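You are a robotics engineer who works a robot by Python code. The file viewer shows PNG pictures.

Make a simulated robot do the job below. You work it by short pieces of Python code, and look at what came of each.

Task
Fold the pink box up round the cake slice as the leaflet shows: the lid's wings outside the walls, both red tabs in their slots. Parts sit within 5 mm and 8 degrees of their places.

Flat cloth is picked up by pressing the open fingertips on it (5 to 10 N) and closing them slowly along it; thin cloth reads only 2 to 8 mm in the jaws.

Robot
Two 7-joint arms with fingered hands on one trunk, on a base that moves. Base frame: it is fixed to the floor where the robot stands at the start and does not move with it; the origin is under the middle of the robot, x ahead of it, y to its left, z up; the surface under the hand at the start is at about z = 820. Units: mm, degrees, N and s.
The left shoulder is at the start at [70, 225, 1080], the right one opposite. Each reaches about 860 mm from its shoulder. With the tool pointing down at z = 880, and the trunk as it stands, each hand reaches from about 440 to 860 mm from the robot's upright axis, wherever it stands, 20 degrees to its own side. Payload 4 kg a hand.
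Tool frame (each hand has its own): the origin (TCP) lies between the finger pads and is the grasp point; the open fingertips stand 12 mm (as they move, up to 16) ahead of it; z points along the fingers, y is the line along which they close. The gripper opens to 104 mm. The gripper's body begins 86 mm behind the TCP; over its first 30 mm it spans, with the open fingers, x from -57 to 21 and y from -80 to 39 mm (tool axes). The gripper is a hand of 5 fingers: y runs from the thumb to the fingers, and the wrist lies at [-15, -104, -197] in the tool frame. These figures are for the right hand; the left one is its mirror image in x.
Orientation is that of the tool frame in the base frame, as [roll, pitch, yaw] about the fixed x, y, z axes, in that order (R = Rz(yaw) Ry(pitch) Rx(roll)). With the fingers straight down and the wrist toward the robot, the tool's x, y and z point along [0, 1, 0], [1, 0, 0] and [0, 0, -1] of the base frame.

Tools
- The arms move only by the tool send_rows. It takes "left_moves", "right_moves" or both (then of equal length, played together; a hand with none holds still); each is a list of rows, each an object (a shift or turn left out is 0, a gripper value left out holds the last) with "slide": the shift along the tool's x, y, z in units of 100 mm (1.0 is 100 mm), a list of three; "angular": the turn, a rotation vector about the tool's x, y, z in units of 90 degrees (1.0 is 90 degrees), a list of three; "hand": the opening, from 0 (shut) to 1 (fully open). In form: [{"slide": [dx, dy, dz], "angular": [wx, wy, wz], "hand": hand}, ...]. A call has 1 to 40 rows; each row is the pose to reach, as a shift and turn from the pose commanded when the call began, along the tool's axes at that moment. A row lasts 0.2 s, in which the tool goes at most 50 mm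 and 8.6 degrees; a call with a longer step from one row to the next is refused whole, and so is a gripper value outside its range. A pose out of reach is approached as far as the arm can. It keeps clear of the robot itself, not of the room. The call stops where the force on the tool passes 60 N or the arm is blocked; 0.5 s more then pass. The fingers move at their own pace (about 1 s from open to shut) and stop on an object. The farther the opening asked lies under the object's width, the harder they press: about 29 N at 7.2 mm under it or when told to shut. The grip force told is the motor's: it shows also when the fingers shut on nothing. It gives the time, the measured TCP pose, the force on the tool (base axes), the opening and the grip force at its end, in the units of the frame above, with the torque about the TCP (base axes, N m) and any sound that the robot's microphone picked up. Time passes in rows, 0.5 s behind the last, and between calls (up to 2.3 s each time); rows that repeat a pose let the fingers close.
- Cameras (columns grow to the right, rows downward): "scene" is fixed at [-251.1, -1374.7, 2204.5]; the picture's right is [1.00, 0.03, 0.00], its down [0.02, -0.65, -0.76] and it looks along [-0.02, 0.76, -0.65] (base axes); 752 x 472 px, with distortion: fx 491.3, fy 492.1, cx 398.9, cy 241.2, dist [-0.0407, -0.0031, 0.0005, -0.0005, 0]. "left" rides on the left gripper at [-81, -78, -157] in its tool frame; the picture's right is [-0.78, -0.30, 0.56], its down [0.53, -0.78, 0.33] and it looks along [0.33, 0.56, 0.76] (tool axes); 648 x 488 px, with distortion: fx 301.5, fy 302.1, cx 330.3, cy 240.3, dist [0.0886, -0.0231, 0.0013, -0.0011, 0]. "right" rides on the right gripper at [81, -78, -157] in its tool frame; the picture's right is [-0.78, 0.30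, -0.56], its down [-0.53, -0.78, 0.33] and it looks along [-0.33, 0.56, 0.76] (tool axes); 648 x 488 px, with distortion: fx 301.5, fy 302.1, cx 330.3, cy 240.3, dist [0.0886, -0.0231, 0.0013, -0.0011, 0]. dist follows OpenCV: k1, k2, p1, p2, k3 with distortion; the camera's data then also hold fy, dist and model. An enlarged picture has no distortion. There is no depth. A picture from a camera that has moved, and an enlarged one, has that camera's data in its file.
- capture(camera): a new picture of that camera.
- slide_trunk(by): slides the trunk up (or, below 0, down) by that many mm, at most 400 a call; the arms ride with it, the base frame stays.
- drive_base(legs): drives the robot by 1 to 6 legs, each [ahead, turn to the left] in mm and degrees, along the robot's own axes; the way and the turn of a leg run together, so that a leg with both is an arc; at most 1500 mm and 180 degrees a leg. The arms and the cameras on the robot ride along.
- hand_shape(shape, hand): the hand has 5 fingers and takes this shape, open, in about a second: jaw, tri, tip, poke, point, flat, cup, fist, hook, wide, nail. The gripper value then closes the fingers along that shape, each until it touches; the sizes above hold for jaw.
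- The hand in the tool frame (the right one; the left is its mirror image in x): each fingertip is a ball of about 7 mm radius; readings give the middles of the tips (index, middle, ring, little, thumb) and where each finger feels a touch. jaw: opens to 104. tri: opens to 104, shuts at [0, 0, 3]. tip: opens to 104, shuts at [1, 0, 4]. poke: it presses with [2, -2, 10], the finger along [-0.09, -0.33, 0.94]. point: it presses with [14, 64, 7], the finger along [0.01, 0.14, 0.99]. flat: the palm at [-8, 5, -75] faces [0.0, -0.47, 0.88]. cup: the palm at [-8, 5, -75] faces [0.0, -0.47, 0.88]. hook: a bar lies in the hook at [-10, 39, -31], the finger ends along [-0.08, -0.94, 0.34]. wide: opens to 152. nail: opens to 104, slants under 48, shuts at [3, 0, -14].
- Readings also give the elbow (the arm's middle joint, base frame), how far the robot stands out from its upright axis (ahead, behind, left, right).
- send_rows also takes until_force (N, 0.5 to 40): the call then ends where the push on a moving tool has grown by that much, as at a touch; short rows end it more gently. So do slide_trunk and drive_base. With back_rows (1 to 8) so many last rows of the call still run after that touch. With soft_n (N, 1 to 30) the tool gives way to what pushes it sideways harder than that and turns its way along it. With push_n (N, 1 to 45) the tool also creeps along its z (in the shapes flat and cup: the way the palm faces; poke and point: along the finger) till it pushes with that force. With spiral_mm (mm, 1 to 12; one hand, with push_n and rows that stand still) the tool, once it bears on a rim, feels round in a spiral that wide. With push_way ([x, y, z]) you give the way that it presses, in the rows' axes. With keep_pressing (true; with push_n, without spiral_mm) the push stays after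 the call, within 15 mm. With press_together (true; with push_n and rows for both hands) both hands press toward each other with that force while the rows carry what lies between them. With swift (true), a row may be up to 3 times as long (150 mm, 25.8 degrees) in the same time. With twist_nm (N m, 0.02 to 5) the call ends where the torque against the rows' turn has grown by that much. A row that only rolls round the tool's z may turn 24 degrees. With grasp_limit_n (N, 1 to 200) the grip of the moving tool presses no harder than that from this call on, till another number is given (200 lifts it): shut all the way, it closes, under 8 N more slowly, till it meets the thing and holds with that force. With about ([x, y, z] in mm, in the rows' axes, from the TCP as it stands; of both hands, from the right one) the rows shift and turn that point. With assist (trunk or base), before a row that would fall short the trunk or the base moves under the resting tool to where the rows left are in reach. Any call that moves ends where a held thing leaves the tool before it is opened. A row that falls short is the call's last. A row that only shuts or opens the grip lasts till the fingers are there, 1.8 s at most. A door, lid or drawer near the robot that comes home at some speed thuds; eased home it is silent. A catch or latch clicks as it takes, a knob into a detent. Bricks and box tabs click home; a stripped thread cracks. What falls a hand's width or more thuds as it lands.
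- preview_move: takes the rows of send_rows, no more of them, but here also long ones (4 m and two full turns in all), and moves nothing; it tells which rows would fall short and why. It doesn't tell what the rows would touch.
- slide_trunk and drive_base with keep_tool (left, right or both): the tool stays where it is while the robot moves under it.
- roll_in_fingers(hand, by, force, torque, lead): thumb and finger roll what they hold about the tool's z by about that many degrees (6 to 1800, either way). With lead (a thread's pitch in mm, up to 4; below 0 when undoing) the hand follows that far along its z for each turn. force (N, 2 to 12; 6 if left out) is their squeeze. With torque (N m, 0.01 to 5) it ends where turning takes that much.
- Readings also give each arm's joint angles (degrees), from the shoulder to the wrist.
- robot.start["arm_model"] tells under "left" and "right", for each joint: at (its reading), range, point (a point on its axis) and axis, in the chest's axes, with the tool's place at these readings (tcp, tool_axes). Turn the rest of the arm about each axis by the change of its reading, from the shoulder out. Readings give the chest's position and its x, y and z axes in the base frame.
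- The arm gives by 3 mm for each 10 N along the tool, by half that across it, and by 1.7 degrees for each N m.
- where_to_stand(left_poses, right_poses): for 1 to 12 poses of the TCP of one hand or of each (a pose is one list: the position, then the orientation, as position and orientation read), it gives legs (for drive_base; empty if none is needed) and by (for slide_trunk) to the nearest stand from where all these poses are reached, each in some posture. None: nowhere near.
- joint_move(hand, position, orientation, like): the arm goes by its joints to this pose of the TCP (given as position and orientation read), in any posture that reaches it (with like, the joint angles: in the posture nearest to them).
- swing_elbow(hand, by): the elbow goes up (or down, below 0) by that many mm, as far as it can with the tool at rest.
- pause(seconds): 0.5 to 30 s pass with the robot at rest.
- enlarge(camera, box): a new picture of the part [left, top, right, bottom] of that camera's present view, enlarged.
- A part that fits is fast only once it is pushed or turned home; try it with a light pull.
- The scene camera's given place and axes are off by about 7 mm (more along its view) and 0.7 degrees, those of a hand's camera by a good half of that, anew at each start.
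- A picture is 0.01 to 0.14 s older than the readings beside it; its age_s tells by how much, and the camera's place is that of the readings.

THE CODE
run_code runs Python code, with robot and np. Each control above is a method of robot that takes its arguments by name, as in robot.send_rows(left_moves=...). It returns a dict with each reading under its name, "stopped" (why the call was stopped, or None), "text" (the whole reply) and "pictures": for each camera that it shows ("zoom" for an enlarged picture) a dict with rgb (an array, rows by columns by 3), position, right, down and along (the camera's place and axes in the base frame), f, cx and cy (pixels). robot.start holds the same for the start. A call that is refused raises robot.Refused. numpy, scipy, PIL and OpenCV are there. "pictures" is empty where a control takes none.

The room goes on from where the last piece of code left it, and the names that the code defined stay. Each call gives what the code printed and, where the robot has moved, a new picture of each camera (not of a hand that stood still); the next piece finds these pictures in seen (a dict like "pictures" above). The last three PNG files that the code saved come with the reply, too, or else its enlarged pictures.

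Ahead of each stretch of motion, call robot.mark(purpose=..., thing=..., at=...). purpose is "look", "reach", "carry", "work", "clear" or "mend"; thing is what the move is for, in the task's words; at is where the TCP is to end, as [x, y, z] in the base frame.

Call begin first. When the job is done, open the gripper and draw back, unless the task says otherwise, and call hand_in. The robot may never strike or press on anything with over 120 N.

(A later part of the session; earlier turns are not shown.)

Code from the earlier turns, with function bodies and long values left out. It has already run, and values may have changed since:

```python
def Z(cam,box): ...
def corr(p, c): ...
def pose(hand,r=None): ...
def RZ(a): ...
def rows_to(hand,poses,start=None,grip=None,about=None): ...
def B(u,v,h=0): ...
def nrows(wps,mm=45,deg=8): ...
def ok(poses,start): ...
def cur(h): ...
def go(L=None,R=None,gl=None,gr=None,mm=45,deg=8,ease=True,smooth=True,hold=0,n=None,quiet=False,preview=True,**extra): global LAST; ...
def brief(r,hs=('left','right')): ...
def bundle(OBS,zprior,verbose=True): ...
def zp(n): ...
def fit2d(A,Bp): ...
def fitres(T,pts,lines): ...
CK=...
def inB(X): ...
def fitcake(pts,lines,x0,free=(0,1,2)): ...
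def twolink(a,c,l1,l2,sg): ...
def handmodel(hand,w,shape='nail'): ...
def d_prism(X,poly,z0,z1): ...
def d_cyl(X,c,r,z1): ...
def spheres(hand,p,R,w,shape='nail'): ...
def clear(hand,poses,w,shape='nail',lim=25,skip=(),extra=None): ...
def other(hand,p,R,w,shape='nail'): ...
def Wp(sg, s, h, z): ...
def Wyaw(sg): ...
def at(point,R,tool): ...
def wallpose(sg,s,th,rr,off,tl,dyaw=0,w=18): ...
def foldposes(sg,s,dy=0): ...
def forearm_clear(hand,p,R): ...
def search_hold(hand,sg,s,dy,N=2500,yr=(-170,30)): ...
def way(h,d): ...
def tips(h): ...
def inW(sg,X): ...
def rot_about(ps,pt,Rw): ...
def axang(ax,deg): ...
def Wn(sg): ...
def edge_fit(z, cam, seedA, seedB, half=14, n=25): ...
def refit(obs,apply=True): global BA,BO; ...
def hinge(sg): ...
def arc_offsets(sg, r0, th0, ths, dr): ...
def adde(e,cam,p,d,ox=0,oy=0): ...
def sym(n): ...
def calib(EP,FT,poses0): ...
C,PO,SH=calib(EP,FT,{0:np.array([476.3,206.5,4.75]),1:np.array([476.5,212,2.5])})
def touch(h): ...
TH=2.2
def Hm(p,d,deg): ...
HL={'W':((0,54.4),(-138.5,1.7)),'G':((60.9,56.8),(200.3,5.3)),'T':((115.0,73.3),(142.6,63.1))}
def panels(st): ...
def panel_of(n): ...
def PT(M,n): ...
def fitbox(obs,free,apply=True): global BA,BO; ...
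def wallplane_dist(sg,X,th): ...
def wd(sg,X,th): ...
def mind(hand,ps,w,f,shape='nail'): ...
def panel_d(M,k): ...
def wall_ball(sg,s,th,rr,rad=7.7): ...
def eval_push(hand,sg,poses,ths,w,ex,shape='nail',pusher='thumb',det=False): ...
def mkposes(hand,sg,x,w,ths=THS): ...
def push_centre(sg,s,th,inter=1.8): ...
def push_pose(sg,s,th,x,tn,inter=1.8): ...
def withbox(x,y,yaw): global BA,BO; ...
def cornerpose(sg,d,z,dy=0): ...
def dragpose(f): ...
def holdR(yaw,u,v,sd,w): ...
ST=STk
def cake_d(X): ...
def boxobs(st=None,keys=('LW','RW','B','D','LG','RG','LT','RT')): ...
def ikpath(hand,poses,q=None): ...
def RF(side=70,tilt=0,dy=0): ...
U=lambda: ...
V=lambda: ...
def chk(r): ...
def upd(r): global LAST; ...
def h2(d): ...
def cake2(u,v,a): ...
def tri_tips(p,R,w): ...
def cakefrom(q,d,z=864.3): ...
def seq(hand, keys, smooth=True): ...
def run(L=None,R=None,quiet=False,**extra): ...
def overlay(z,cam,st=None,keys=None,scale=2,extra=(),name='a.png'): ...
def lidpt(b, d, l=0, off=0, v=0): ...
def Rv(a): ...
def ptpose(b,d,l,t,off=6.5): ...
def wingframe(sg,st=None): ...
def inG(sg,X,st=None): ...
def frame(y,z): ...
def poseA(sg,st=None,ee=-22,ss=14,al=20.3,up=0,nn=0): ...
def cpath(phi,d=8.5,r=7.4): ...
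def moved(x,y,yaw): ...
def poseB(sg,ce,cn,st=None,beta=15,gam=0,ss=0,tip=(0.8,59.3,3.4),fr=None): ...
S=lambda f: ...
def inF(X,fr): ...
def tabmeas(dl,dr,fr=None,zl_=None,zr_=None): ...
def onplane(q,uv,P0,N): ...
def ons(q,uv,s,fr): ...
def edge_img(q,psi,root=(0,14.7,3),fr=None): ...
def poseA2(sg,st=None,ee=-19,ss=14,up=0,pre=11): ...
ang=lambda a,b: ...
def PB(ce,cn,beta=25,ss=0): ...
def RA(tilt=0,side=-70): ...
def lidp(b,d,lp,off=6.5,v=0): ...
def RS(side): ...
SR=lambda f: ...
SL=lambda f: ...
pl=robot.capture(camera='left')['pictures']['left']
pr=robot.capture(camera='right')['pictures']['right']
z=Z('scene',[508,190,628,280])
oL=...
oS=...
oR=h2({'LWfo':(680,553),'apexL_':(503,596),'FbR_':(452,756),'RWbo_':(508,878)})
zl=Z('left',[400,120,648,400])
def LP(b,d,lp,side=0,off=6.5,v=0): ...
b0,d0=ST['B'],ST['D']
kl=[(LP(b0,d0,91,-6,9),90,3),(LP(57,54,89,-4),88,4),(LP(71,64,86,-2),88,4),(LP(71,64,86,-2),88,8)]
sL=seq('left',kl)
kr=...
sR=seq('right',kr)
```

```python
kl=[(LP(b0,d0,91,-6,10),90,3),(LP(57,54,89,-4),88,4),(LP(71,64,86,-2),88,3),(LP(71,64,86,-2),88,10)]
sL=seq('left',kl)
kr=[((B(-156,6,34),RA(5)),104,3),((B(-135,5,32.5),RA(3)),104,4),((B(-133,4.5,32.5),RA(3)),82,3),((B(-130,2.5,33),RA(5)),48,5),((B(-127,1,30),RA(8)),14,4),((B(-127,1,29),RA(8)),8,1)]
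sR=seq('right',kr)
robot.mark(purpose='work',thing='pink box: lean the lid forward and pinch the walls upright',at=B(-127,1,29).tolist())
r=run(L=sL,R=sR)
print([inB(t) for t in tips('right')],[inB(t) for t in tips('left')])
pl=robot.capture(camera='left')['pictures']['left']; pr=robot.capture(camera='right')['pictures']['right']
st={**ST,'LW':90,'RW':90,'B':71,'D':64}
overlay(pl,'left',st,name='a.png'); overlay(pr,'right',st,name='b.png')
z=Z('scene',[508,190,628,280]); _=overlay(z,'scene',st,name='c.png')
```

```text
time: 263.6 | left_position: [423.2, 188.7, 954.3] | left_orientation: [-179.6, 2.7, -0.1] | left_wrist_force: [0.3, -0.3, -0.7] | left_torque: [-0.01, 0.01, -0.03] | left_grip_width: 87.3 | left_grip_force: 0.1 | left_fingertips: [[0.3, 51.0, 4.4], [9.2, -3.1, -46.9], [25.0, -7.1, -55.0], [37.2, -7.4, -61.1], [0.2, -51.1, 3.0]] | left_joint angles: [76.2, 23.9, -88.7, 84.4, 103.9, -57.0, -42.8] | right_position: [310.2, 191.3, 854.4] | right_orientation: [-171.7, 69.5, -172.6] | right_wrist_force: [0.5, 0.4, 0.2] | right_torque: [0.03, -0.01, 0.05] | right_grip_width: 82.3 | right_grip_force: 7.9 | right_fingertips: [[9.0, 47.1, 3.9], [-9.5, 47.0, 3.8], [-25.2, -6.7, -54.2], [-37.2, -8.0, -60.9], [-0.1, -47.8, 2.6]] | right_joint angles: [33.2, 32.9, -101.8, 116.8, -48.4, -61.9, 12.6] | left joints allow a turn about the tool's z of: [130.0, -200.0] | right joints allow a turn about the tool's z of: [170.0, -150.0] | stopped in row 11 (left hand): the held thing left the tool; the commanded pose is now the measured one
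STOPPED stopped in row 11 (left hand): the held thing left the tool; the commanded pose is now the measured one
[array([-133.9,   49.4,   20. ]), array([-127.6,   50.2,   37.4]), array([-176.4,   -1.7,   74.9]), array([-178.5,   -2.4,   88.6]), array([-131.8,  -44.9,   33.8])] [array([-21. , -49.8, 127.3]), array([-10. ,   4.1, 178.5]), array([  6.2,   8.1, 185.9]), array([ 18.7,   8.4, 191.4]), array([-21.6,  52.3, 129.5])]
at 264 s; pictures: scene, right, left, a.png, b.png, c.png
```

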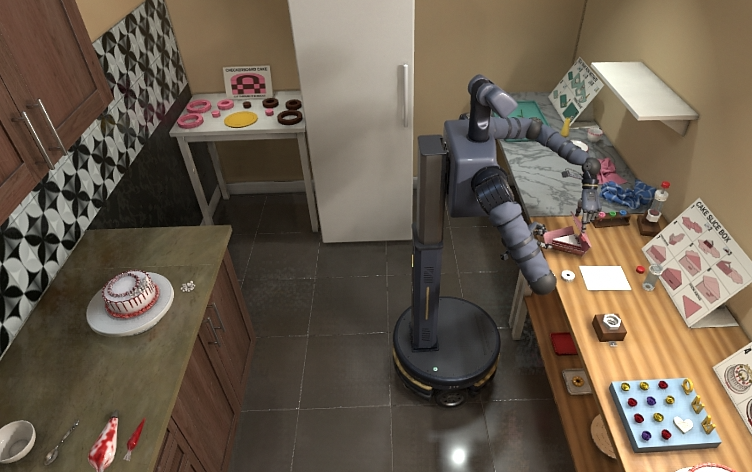

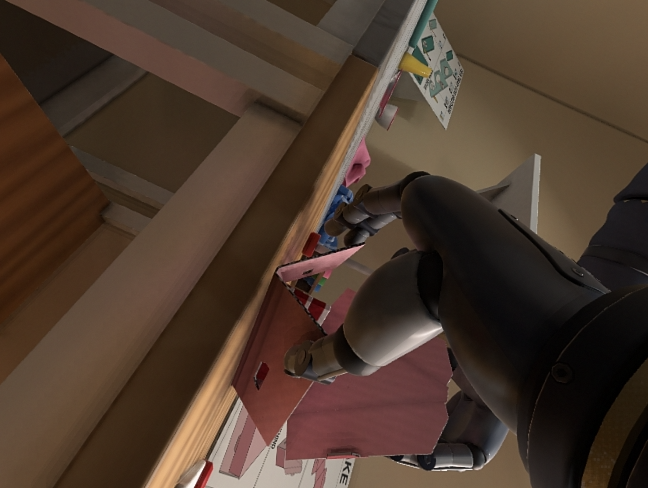

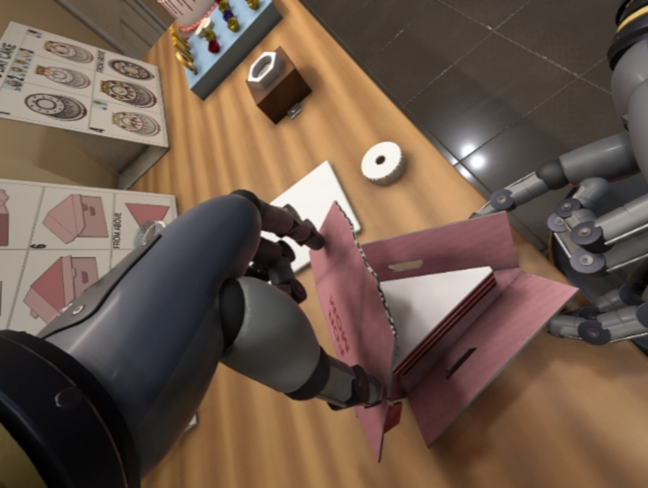

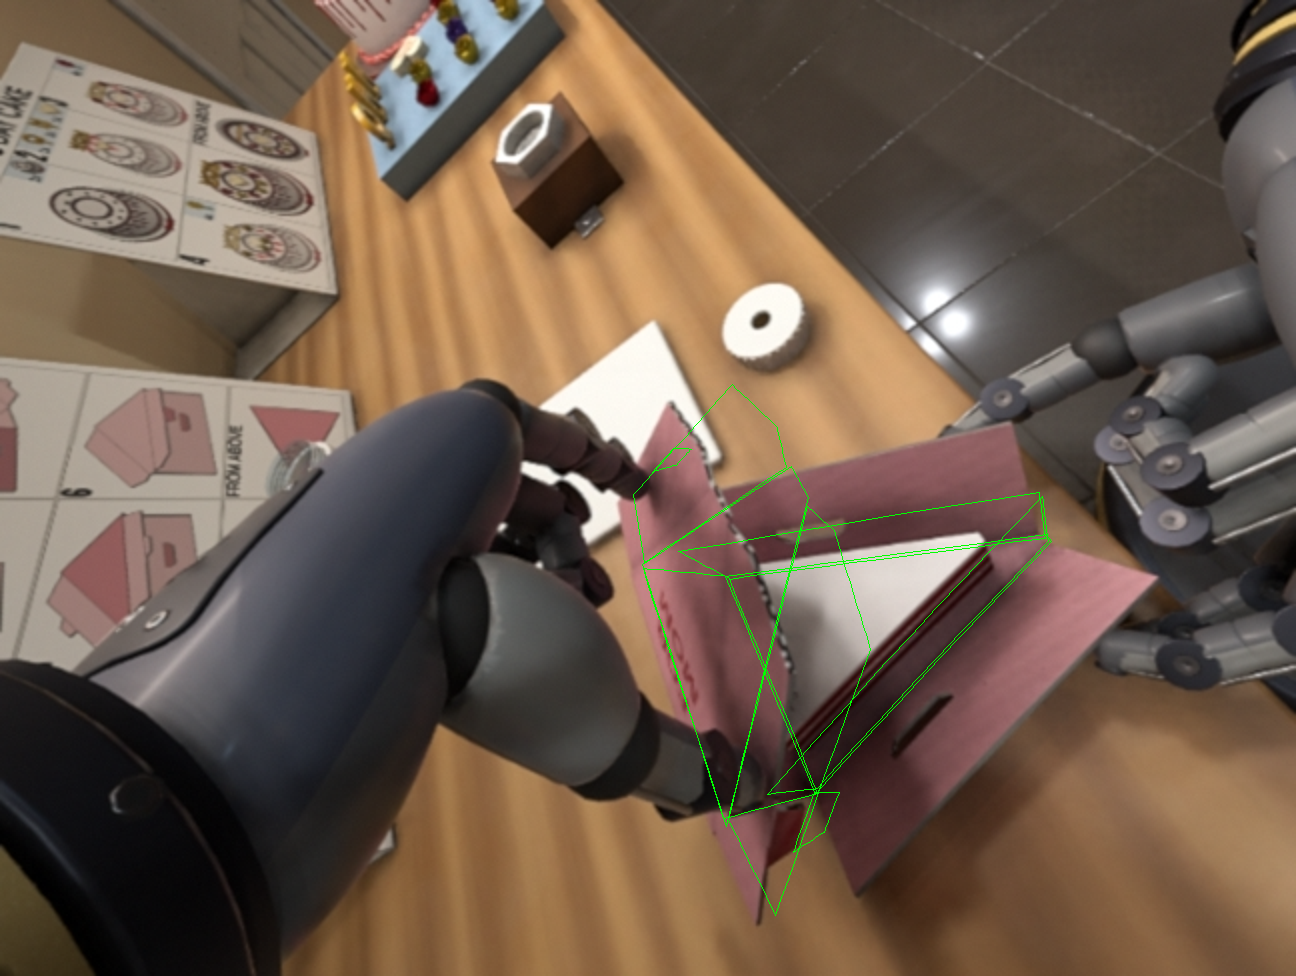

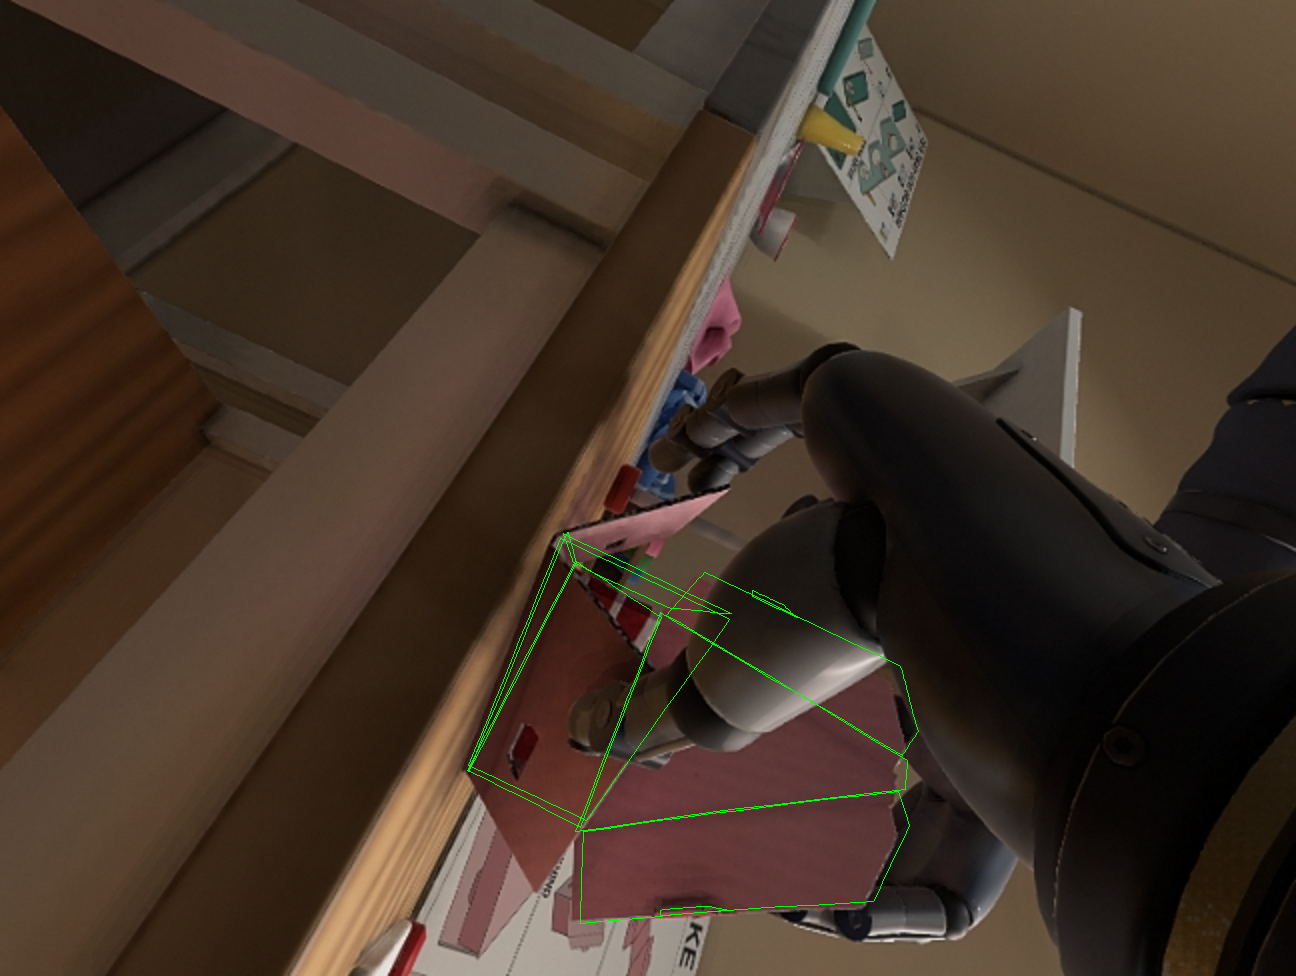

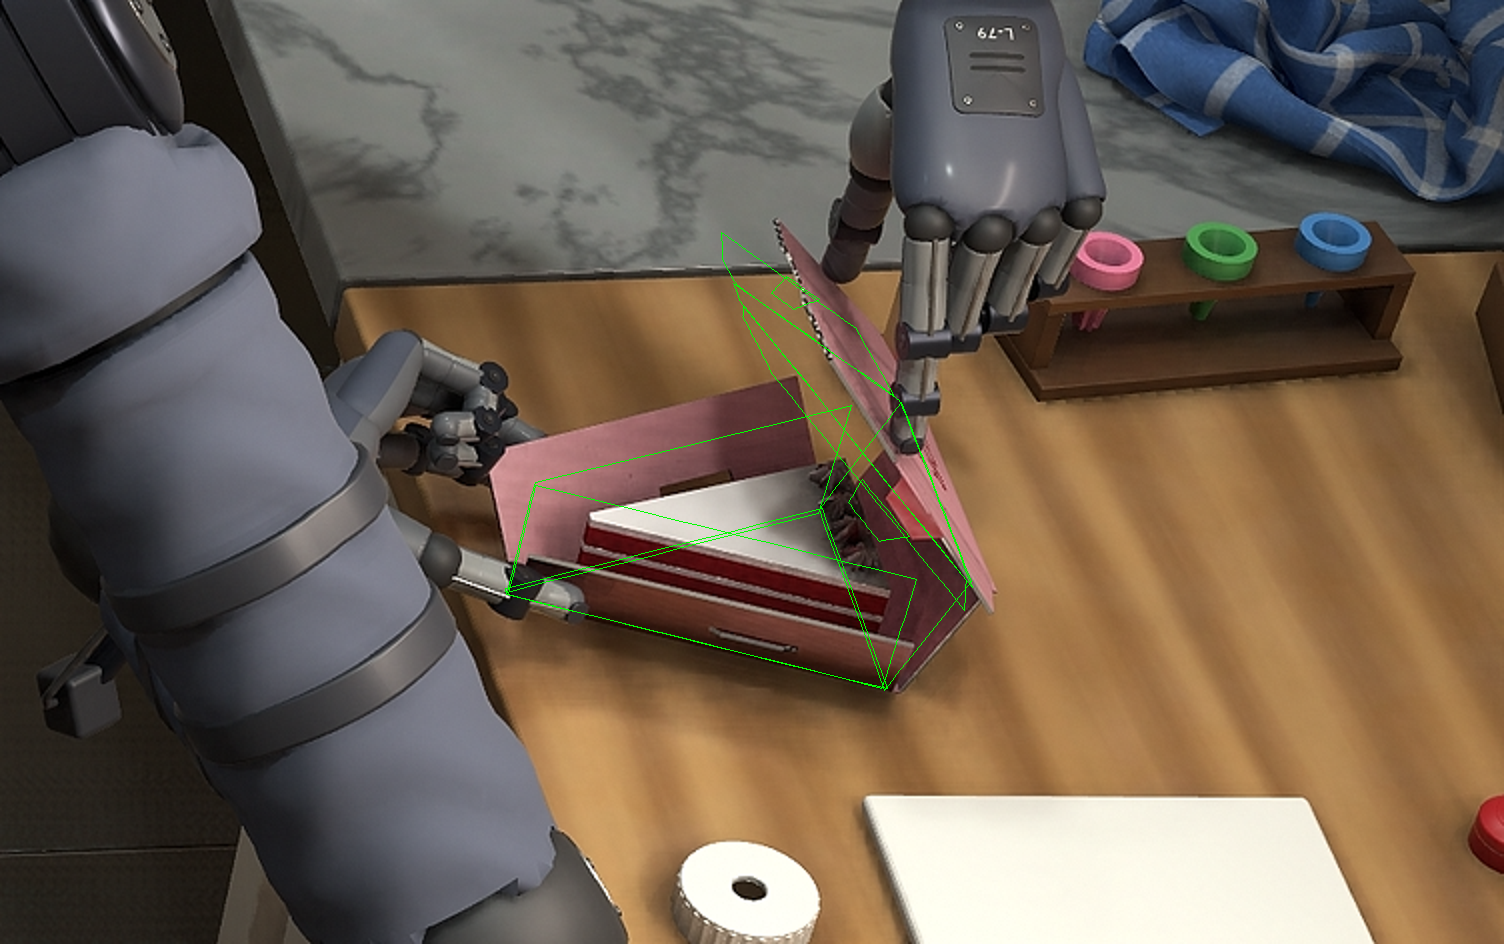

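```python
oL=h2({'LWfo':(1158,577),'RWfo':(1013,423),'LWbo':(857,892),'LGbo_':(757,923),'RGfo_':(670,403)})
fitbox([(pl,'left',oL,0,0)],['x','y','B','D','LW','RW'],apply=False)
ST['B'],ST['D']=66,61
kl=[(LP(71,64,86,-2),88,3),(LP(73,65.5,85.5,-2),88,7)]
sL=seq('left',kl)
kr=[((B(-129.5,2.5,33),RA(5)),48,5),((B(-126.5,1.5,30),RA(8)),14,4),((B(-126.5,1.5,29),RA(8)),8,1)]
sR=seq('right',kr)
r=run(L=sL,R=sR)
print([inB(t) for t in tips('right')],[inB(t) for t in tips('left')])
pl=robot.capture(camera='left')['pictures']['left']; pr=robot.capture(camera='right')['pictures']['right']
st={**ST,'LW':90,'RW':90,'B':73,'D':65.5}
overlay(pl,'left',st,name='a.png'); overlay(pr,'right',st,name='b.png')
z=Z('scene',[508,190,628,280]); _=overlay(z,'scene',st,name='c.png')
```

```text
{'x': '445.5±0.4', 'y': '187.2±0.4', 'B': '68.4±1.0', 'D': '59.8±1.4', 'LW': '49.1±0.6', 'RW': '55.6±1.2'} res [0.3, 0.7, 1.3, -0.2, -1.2, -0.0, -0.8, 0.1, -0.0, -1.3]
time: 266.7 | left_position: [401.6, 186.4, 944.7] | left_orientation: [-179.9, 1.9, -0.3] | left_wrist_force: [0.5, -0.4, -0.4] | left_torque: [0.07, -0.03, 0.01] | left_grip_width: 87.3 | left_grip_force: 0.0 | left_fingertips: [[0.3, 51.0, 4.4], [9.2, -3.1, -46.9], [25.0, -7.1, -55.0], [37.2, -7.4, -61.1], [0.3, -52.3, 2.6]] | left_joint angles: [74.9, 25.9, -89.6, 89.7, 101.0, -54.3, -39.8] | right_position: [316.0, 190.9, 852.1] | right_orientation: [-158.6, 68.5, -160.4] | right_wrist_force: [-0.4, 0.0, 2.8] | right_torque: [0.07, -0.02, 0.01] | right_grip_width: 16.5 | right_grip_force: 14.2 | right_fingertips: [[7.9, 12.0, 3.3], [-9.7, 12.6, 1.5], [-24.9, -4.2, -64.5], [-36.8, -5.6, -70.6], [-0.1, -10.3, 0.9]] | right_touch: [[8.0, 6.5, 4.8], [-9.9, 7.6, 5.3], -, -, [-2.2, -4.9, 3.9]] | right_joint angles: [34.6, 31.9, -101.7, 116.4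, -43.5, -63.3, 6.9] | left joints allow a turn about the tool's z of: [140.0, -190.0] | right joints allow a turn about the tool's z of: [170.0, -150.0]
[array([-128.2,   13.2,   19.8]), array([-123.8,   16.2,   36.7]), array([-180.6,    4.4,   75.6]), array([-182.2,    4.8,   89. ]), array([-127.7,   -7.7,   31.1])] [array([-42.6, -52.3, 118. ]), array([-32.2,   1.8, 169.1]), array([-16.2,   5.8, 176.7]), array([ -3.8,   6.1, 182.3]), array([-42.9,  51. , 120. ])]
at 267 s; pictures: scene, right, left, a.png, b.png, c.png
```

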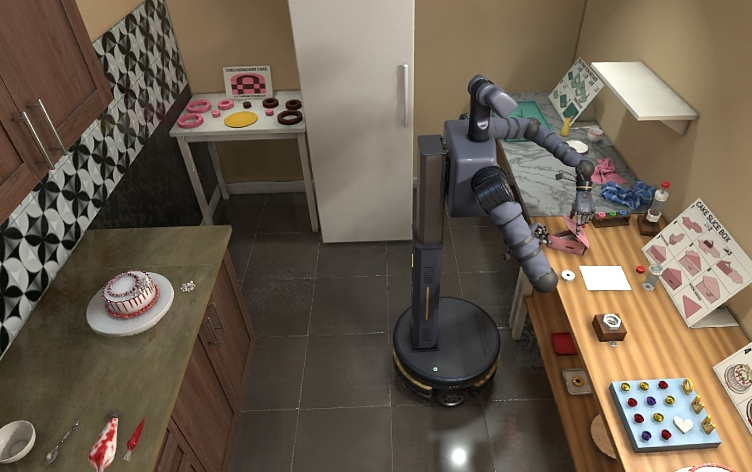

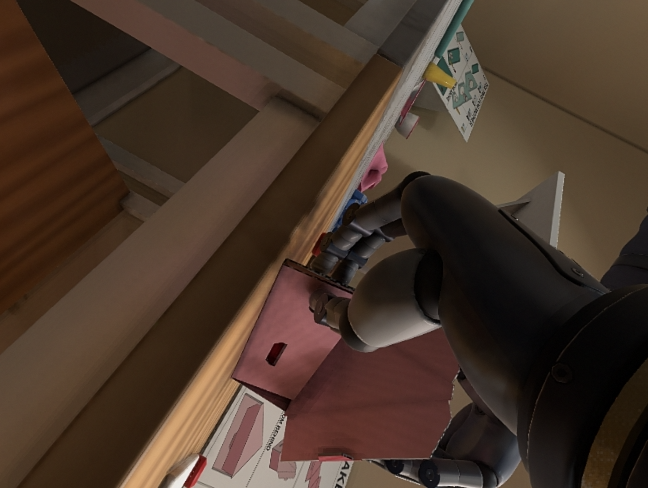

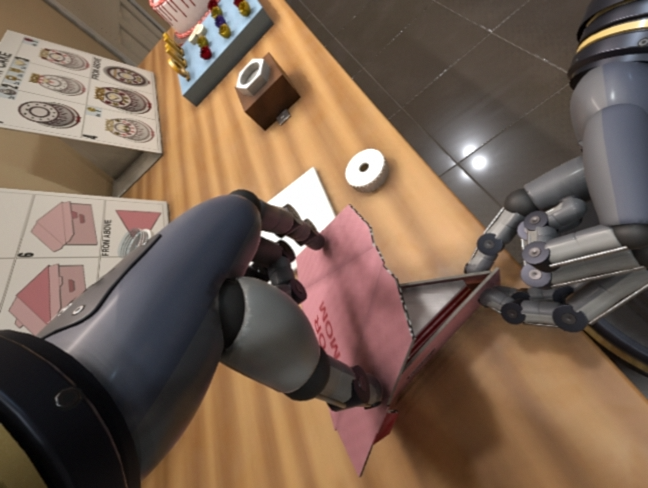

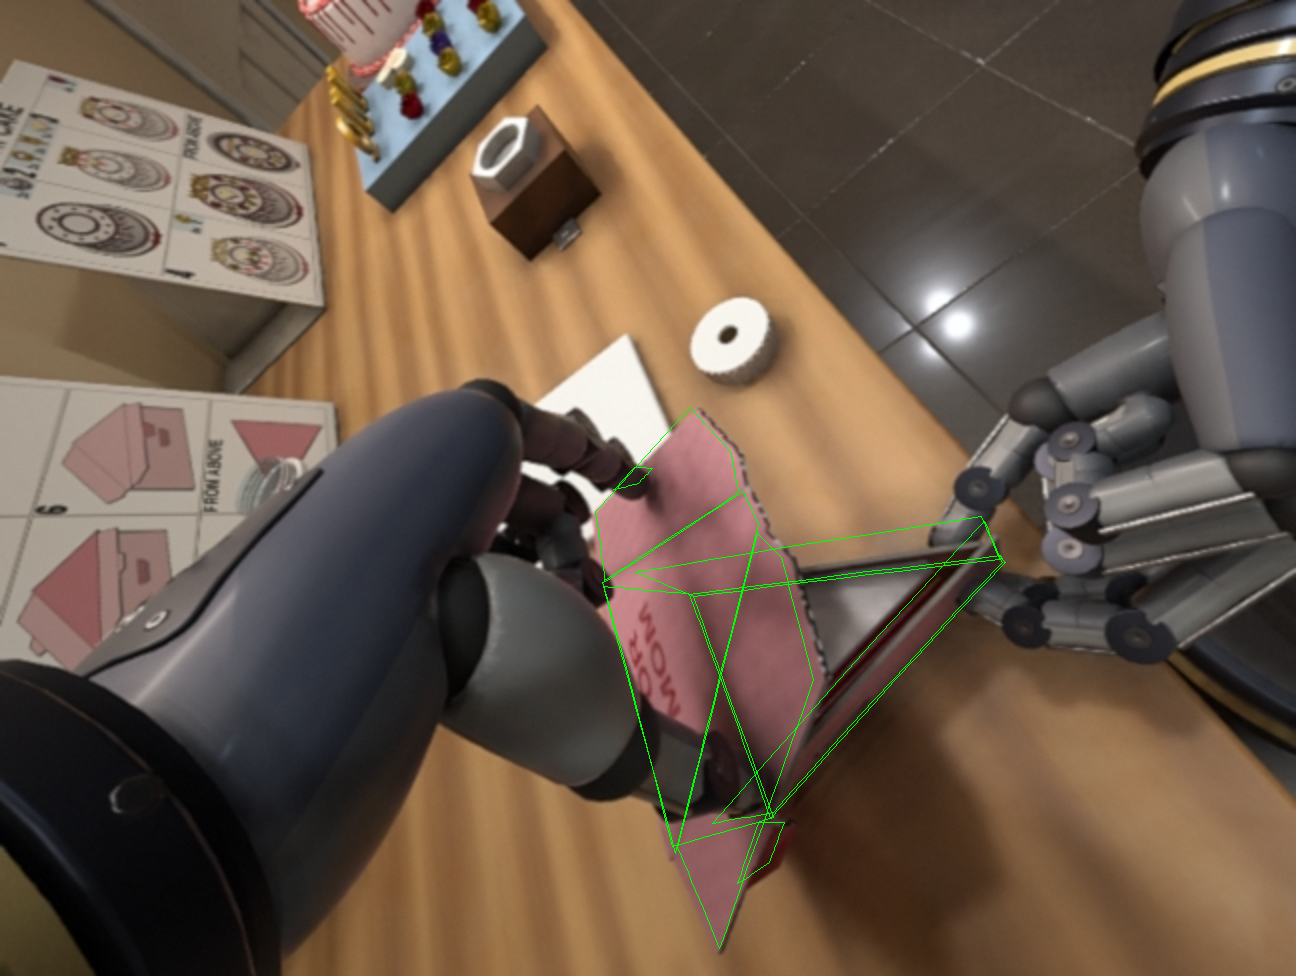

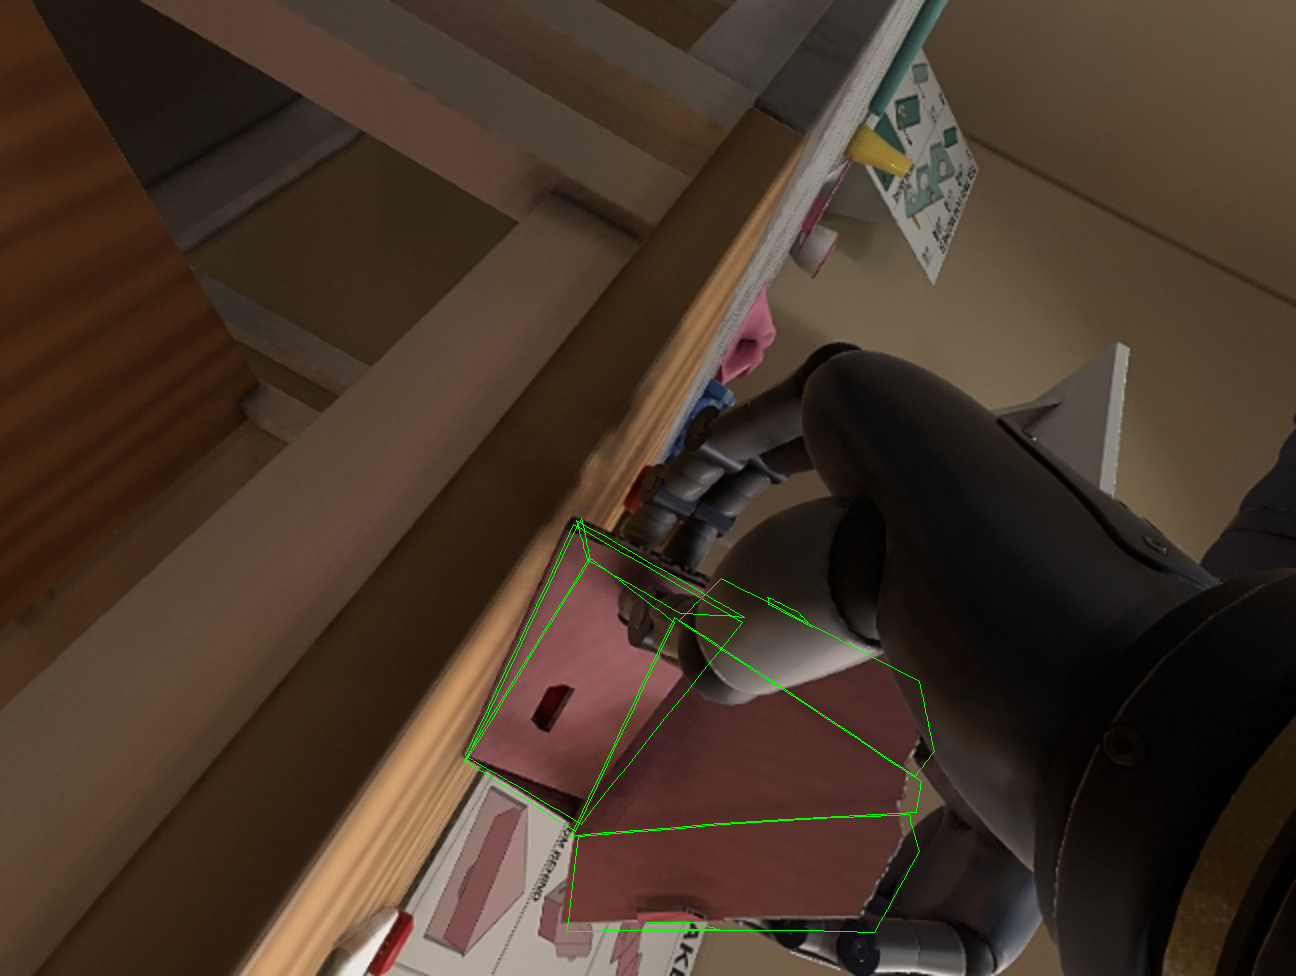

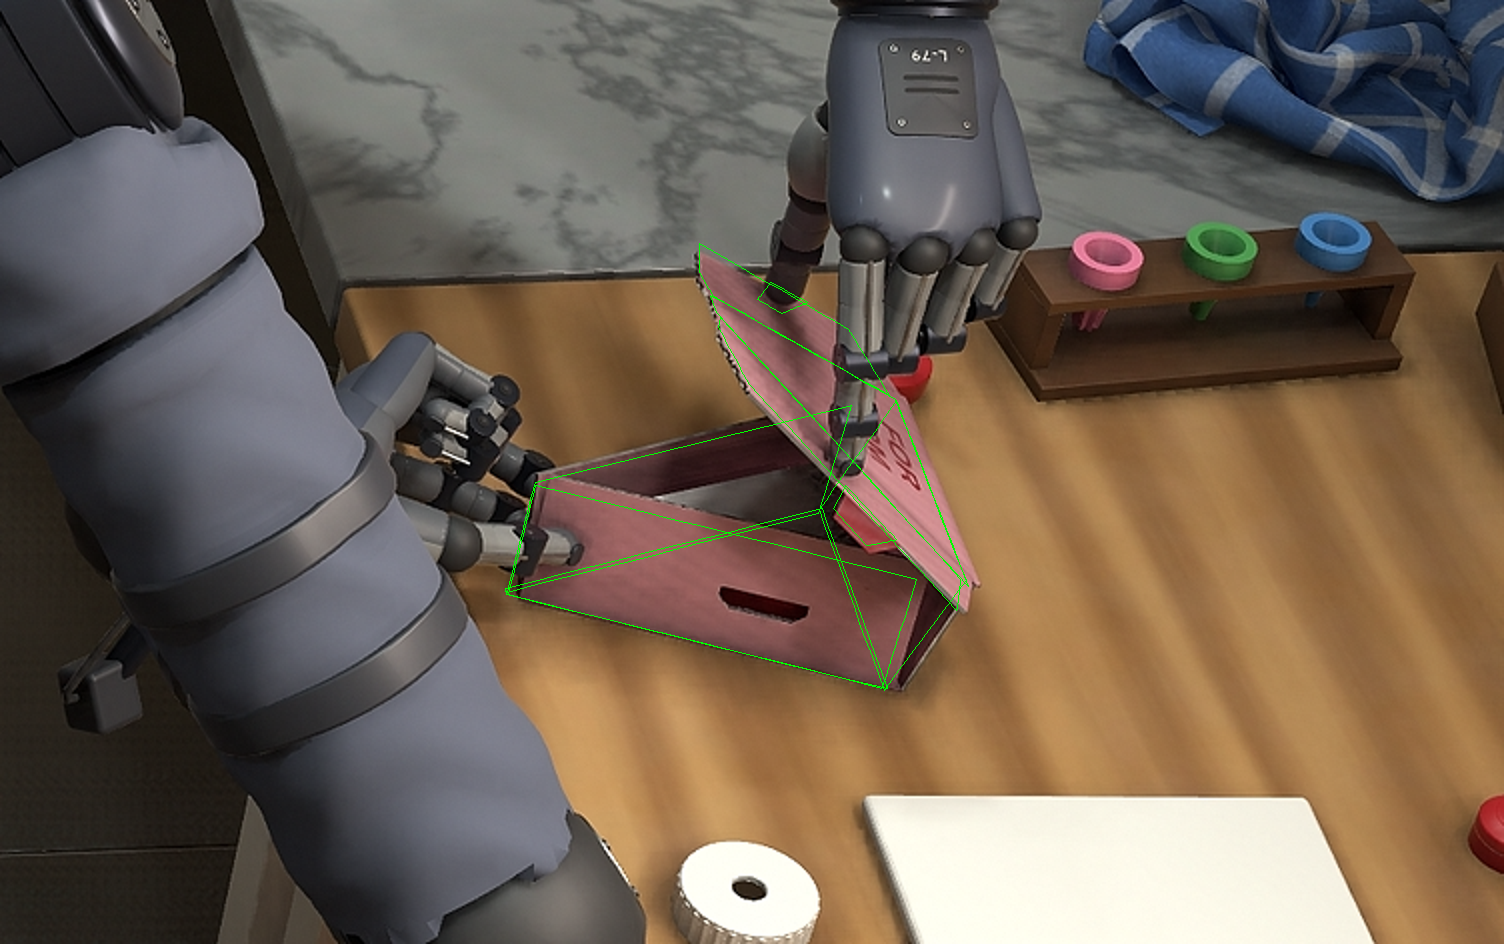

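```python
zl=Z('left',[290,190,540,488]); overlay(zl,'left',st,name='a.png')
zr=Z('right',[210,240,480,480]); zr2={**zr,'rgb':np.clip((zr['rgb']/255.)**0.6*255,0,255).astype('uint8')}; overlay(zr2,'right',st,name='b.png')
z=Z('scene',[535,205,600,260]); _=overlay(z,'scene',st,name='c.png')
```

```text
at 267 s; pictures: a.png, b.png, c.png
```

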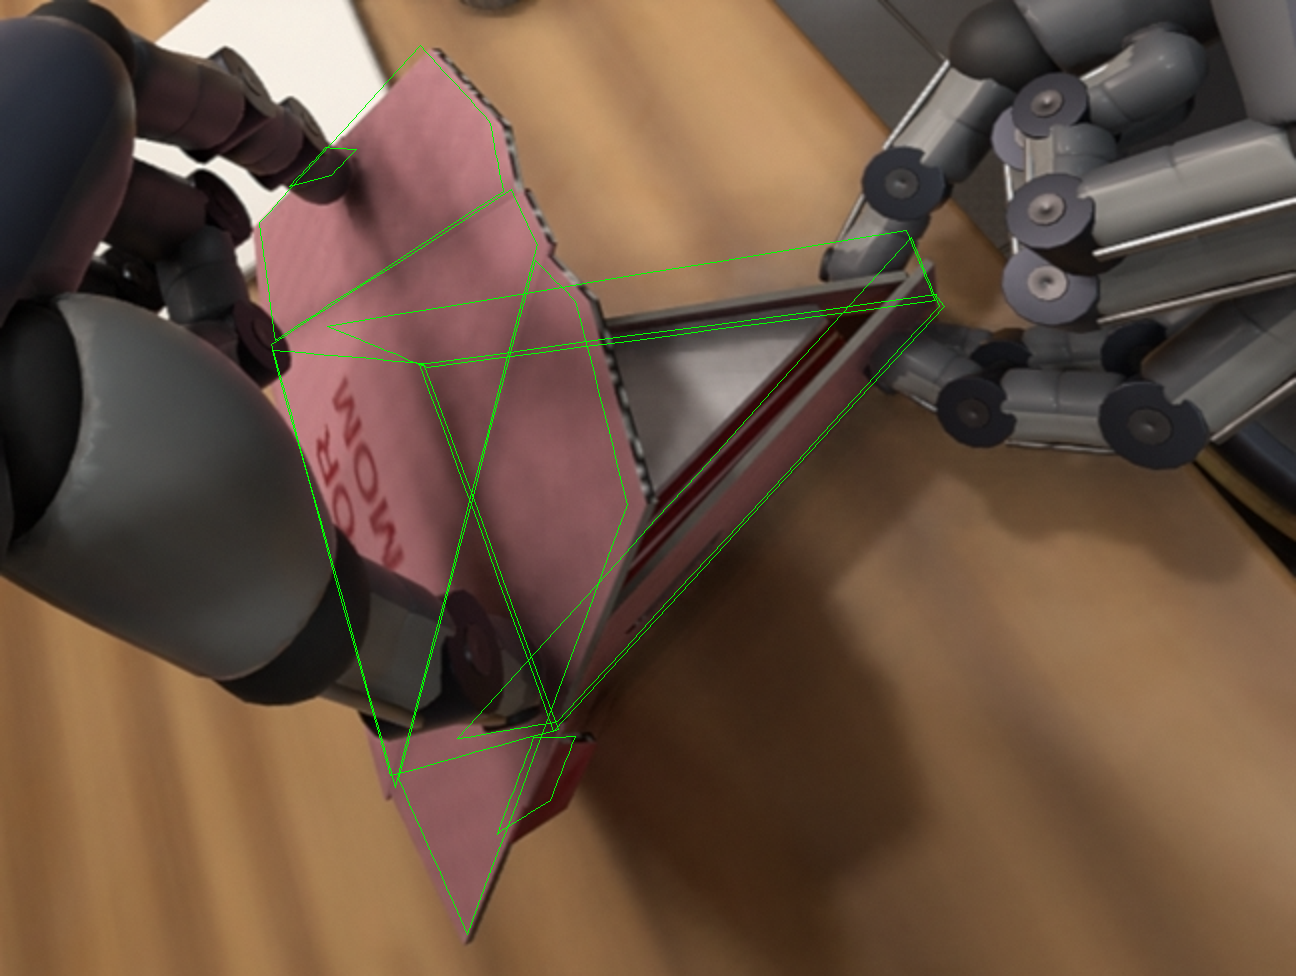

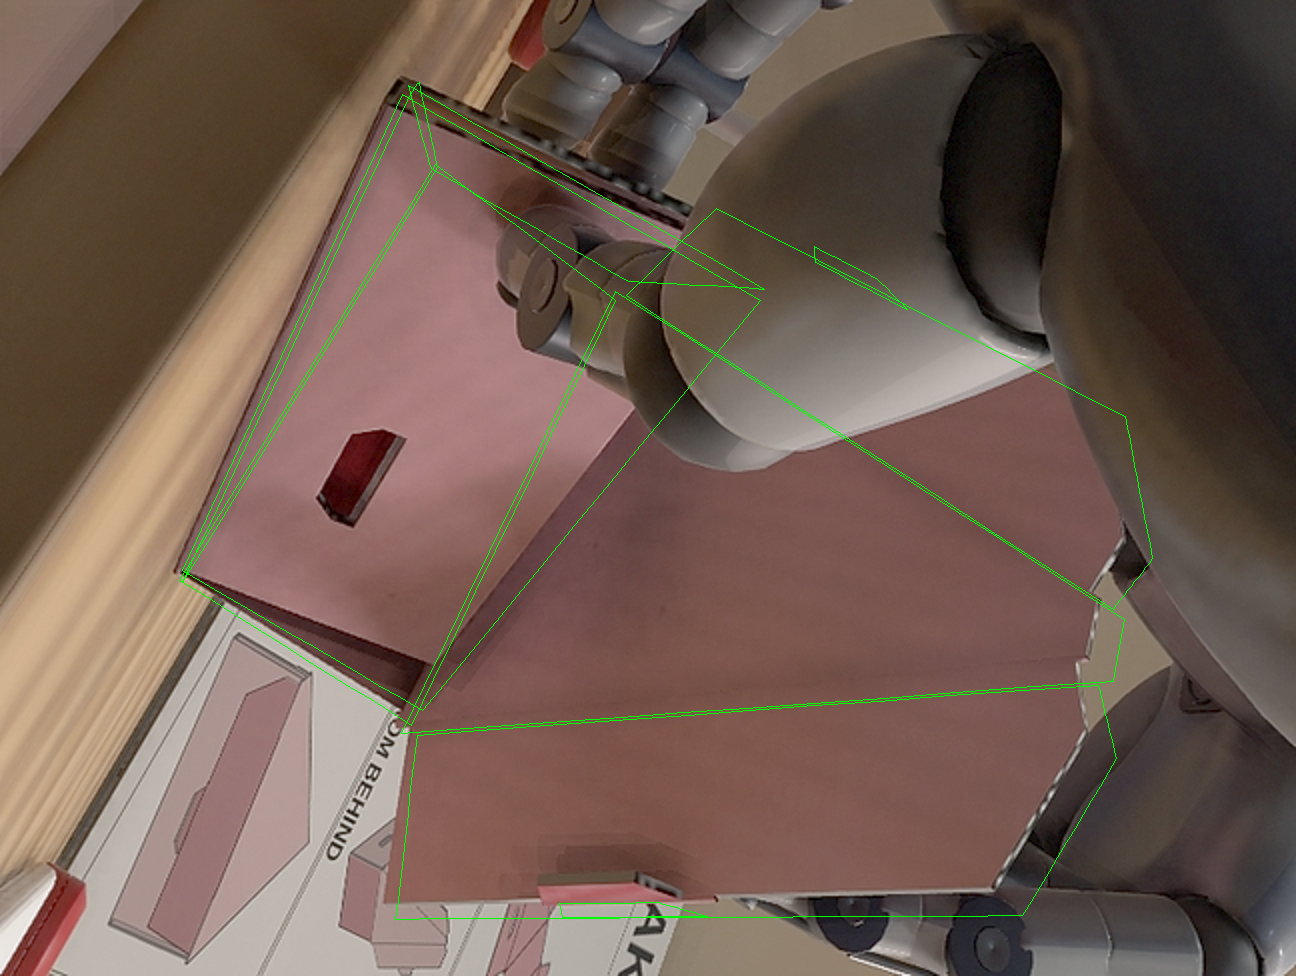

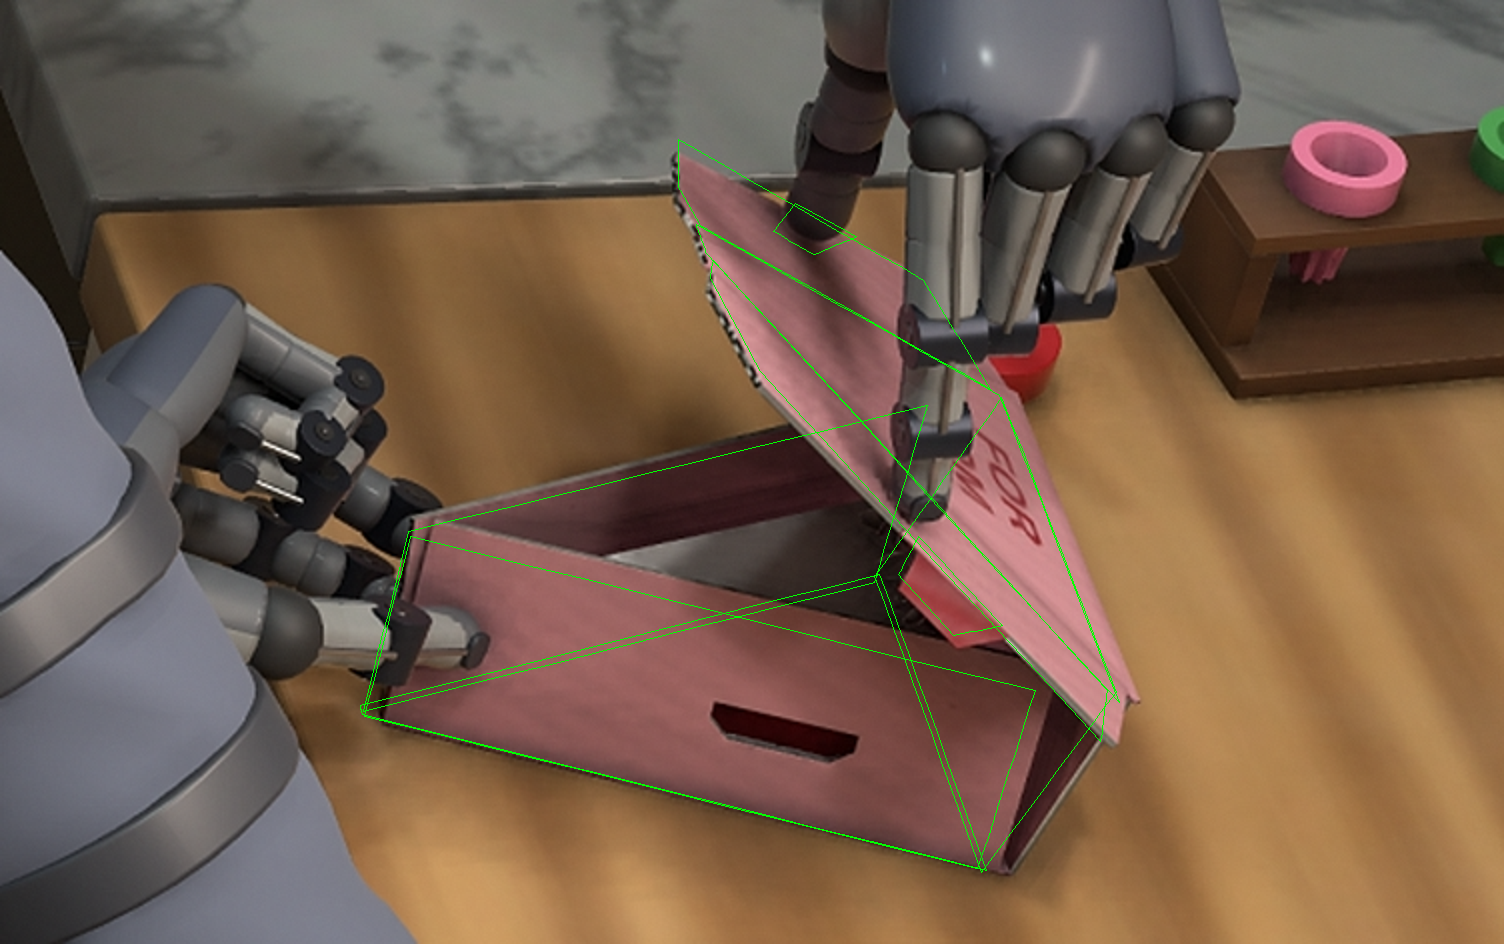

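```python
oL=h2({'RGfo_':(432,49),'RGch_':(504,122),'LGfo_':(642,500),'LGch_':(585,290),'LGbo_':(466,941),'LidL_':(387,797),'RGbo_':(255,226),'LWfo':(924,262),'RWfo':(908,279)})
oR=h2({'FbR_':(178,571),'RWbo_':(432,663),'RGbo':(385,902),'RGfo':(992,888),'TipR':(1085,657),'TipL':(1095,597),'apexR_':(385,103)})
oS=h2({'LWfo':(413,522),'RWfo_':(435,522),'apexR_':(385,720),'FbR_':(1008,873),'RGbo_':(1118,740),'LidR_':(1139,700),'RGfo_':(760,378),'LGfo_':(679,152)})
ST.update(LW=88,RW=98,B=73,D=65)
fr=['x','y','yaw','B','D','LW','RW','LG','RG']
fitbox([(z,'scene',oS,0,0)],fr,apply=False)
fitbox([(zl,'left',oL,0,0)],fr,apply=False)
fitbox([(zr,'right',oR,0,0)],['x','y','yaw','B','D','RW','RG'],apply=False)
fitbox([(zl,'left',oL,0,0),(zr,'right',oR,0,0),(z,'scene',oS,0,0)],fr,apply=False)
```

```text
{'x': '449.6±0.4', 'y': '186.7±0.8', 'yaw': '-0.7±0.4', 'B': '74.9±0.6', 'D': '65.9±0.8', 'LW': '84.3±1.4', 'RW': '98.7±1.5', 'LG': '2.0±2.2', 'RG': '0.6±1.6'} res [1.0, -1.0, 0.3, 0.1, -0.9, 0.6, -0.6, 1.6, -0.0, -0.1, 0.4, -0.6, 0.3, 0.4, -0.4, -0.6]
{'x': '446.9±0.5', 'y': '188.3±0.3', 'yaw': '0.1±0.2', 'B': '75.1±0.7', 'D': '65.2±0.8', 'LW': '84.1±0.8', 'RW': '99.5±0.8', 'LG': '1.0±1.0', 'RG': '2.3±1.2'} res [0.0, -0.5, -0.5, -0.2, 0.2, 0.2, 0.5, 1.4, -0.1, 0.2, 0.0, -0.3, 0.1, 0.2, 0.4, -0.6, -0.7, 0.1]
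{'x': '448.4±2.2', 'y': '188.8±0.3', 'yaw': '0.1±0.4', 'B': '72.8±1.2', 'D': '69.0±1.3', 'RW': '101.0±0.6', 'RG': '2.9±1.3'} res [-0.0, 0.4, 1.0, 0.2, 0.6, 0.0, -0.9, -0.1, -0.0, 0.2, 0.5, 0.1, 0.8, 0.1]
{'x': '448.1±0.4', 'y': '188.5±0.2', 'yaw': '0.5±0.2', 'B': '73.5±0.5', 'D': '67.7±0.5', 'LW': '83.5±0.6', 'RW': '100.4±0.7', 'LG': '1.8±1.2', 'RG': '3.6±0.8'} res [0.4, 1.1, -0.5, 1.1, 0.3, 0.5, 0.4, 2.2, -1.0, 0.9, -1.7, 1.1, -1.0, 2.2, -0.7, -0.3, -2.1, 1.2, -0.2, 0.8, 0.7, 1.1, 0.6, 0.5, 0.1, 1.6, 1.3, 2.0, 1.9, 1.8, 0.2, 0.8, -0.9, -0.8, -1.0, -0.3, -2.2, 1.2, -1.5, 0.2, -0.6, 0.1, 0.8, -1.9, -1.3, 2.3, -2.3, 0.2]
at 267 s; pictures: none, as the robot has not moved
```

```python
ST.update(x=447.0,y=188.3,yaw=0.0,B=75.1,D=65.3,LW=84,RW=99.5,LG=1,RG=2); BO=np.array([447.0,188.3,822.2]); BA=0.0
Md=panels(ST)['D']; Mi=np.linalg.inv(Md)
for t in (tips('left')[0],tips('left')[4]): q=Mi@np.r_[t,1]; print('lid frame: lp',round(q[0]-60.9,1),'v',round(q[1],1),'off',round(-q[2]-TH,1))
print(inB(pose('left')[0]),inB(cur('left')[0]),inB(pose('right')[0]),inB(cur('right')[0]))
print([inB(t) for t in tips('right')])
for b,d,lp in [(75.1,65.3,86),(83,74,84),(88.5,83,82.5),(90.5,89.5,81.5)]:
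    st={**ST,'B':b,'D':d,'LW':90,'RW':92}
    print(b,d,inB(LP(b,d,lp,0)[0]),clear('right',[pose('right')],12,'tri',lim=20,extra=boxobs(st,('D','LG','RG')),skip=('cake','table')), clear('left',[LP(b,d,lp,0)],88,'tip',lim=40,extra=other('right',*pose('right'),12,'tri'),skip=('cake','table')))
for g in (30,40,50,55,60,65,70):
    st={**ST,'B':90,'D':90,'LG':g,'RG':g}
    print(g,clear('right',[(cur('right')[0]+[0,-3.5,0],cur('right')[1])],9,'tri',lim=20,extra=boxobs(st,('D','LG','RG')),skip=('cake','table')))
```

```text
lid frame: lp 85.5 v -52.9 off 6.3
lid frame: lp 86.3 v 50.4 off 8.3
[-45.4  -1.9 122.5] [-44.3  -1.4 122.5] [-131.     2.6   29.9] [-128.9    1.6   29. ]
[array([-130.5,   13.3,   19.8]), array([-126.1,   16.2,   36.7]), array([-183. ,    4.9,   75.6]), array([-184.6,    5.3,   89. ]), array([-130.2,   -7.6,   31.1])]
75.1 65.3 [-46.6  -0.8 121.4] {} {}
83 74 [-67.7  -0.8 102.2] {} {}
88.5 83 [-79.7  -0.8  82.5] {'D': (14.1, 'curl', 0), 'LG': (10.5, 'curl', 0)} {}
90.5 89.5 [-82.8  -0.8  70.4] {'D': (8.5, 'curl', 0), 'LG': (6.6, 'curl', 0), 'RG': (11.2, 'thumb2', 0)} {}
30 {'D': (6.0, 'curl', 0), 'LG': (3.4, 'index3', 0), 'RG': (6.1, 'thumb2', 0)}
40 {'D': (6.0, 'curl', 0), 'LG': (0.5, 'index3', 0), 'RG': (4.6, 'thumb2', 0)}
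50 {'D': (6.0, 'curl', 0), 'LG': (-2.4, 'index3', 0), 'RG': (2.8, 'thumb', 0)}
55 {'D': (6.0, 'curl', 0), 'LG': (-3.7, 'index3', 0), 'RG': (1.3, 'thumb', 0)}
60 {'D': (6.0, 'curl', 0), 'LG': (-4.7, 'index3', 0), 'RG': (0.1, 'thumb', 0)}
65 {'D': (6.0, 'curl', 0), 'LG': (-5.2, 'index3', 0), 'RG': (-0.6, 'thumb', 0)}
70 {'D': (6.0, 'curl', 0), 'LG': (-5.1, 'index3', 0), 'RG': (-1.1, 'thumbtip', 0)}
at 267 s; pictures: none, as the robot has not moved
```

```python
def wingtip(g,u,rho,b=90.5,d=90.5,off=7.0):
    st={**ST,'B':b,'D':d,'LG':g,'RG':g}; M=panels(st)['LG']
    a,c=np.array(HL['G'][0]),np.array(HL['G'][1]); s=(c-a)/np.linalg.norm(c-a); e=np.array([-s[1],s[0]])
    f=lambda t:RZ(-BA)@((M@np.r_[a+s*t+e*rho,-TH-off,1])[:3]-BO)
    t=(u-f(0)[0])/(f(1)[0]-f(0)[0]); return f(t),t
def WP(g,u,rho,dv=0,dz=0,**k):
    X,t=wingtip(g,u,rho,**k); R=RS(0)
    return (B(X[0],dv,X[2]+dz)-R@np.array([0,0,3.5]),R),2*X[1]-15.3
for g,rho in [(5,23),(20,23),(35,23.5),(50,24),(65,24.5),(74,25),(82,25.5),(90,26)]:
    X,t=wingtip(g,-82,rho); (p,R),w=WP(g,-82,rho)
    st={**ST,'B':90.5,'D':90.5,'LG':g,'RG':g}
    print(g,X.round(1),round(t,1),'open',round(w,1),'TCP',inB(p),clear('left',[(p,R)],w,'tip',lim=12,extra={**boxobs(st,('D',)),**other('right',*pose('right'),12,'tri')},skip=('cake','table')))
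```

```text
5 [-82.   51.9  64.4] 78.0 open 88.5 TCP [-82.    0.   67.9] {}
20 [-82.   52.7  58.1] 77.9 open 90.1 TCP [-82.    0.   61.6] {}
35 [-82.   52.1  51.5] 78.2 open 89.0 TCP [-82.   0.  55.] {}
50 [-82.   49.7  45.2] 79.1 open 84.0 TCP [-82.    0.   48.7] {'D': (11.4, 'thumb2', 0)}
65 [-82.   45.4  39.6] 80.7 open 75.6 TCP [-82.    0.   43.1] {'D': (5.9, 'curl', 0)}
74 [-82.   42.2  36.6] 81.8 open 69.1 TCP [-82.    0.   40.1] {'D': (2.9, 'curl', 0)}
82 [-82.   38.9  34.2] 83.0 open 62.5 TCP [-82.    0.   37.7] {'D': (0.6, 'curl', 0)}
90 [-82.   35.2  32.4] 84.4 open 55.0 TCP [-82.    0.   35.9] {'D': (-1.8, 'thumb2', 0)}
at 267 s; pictures: none, as the robot has not moved
```

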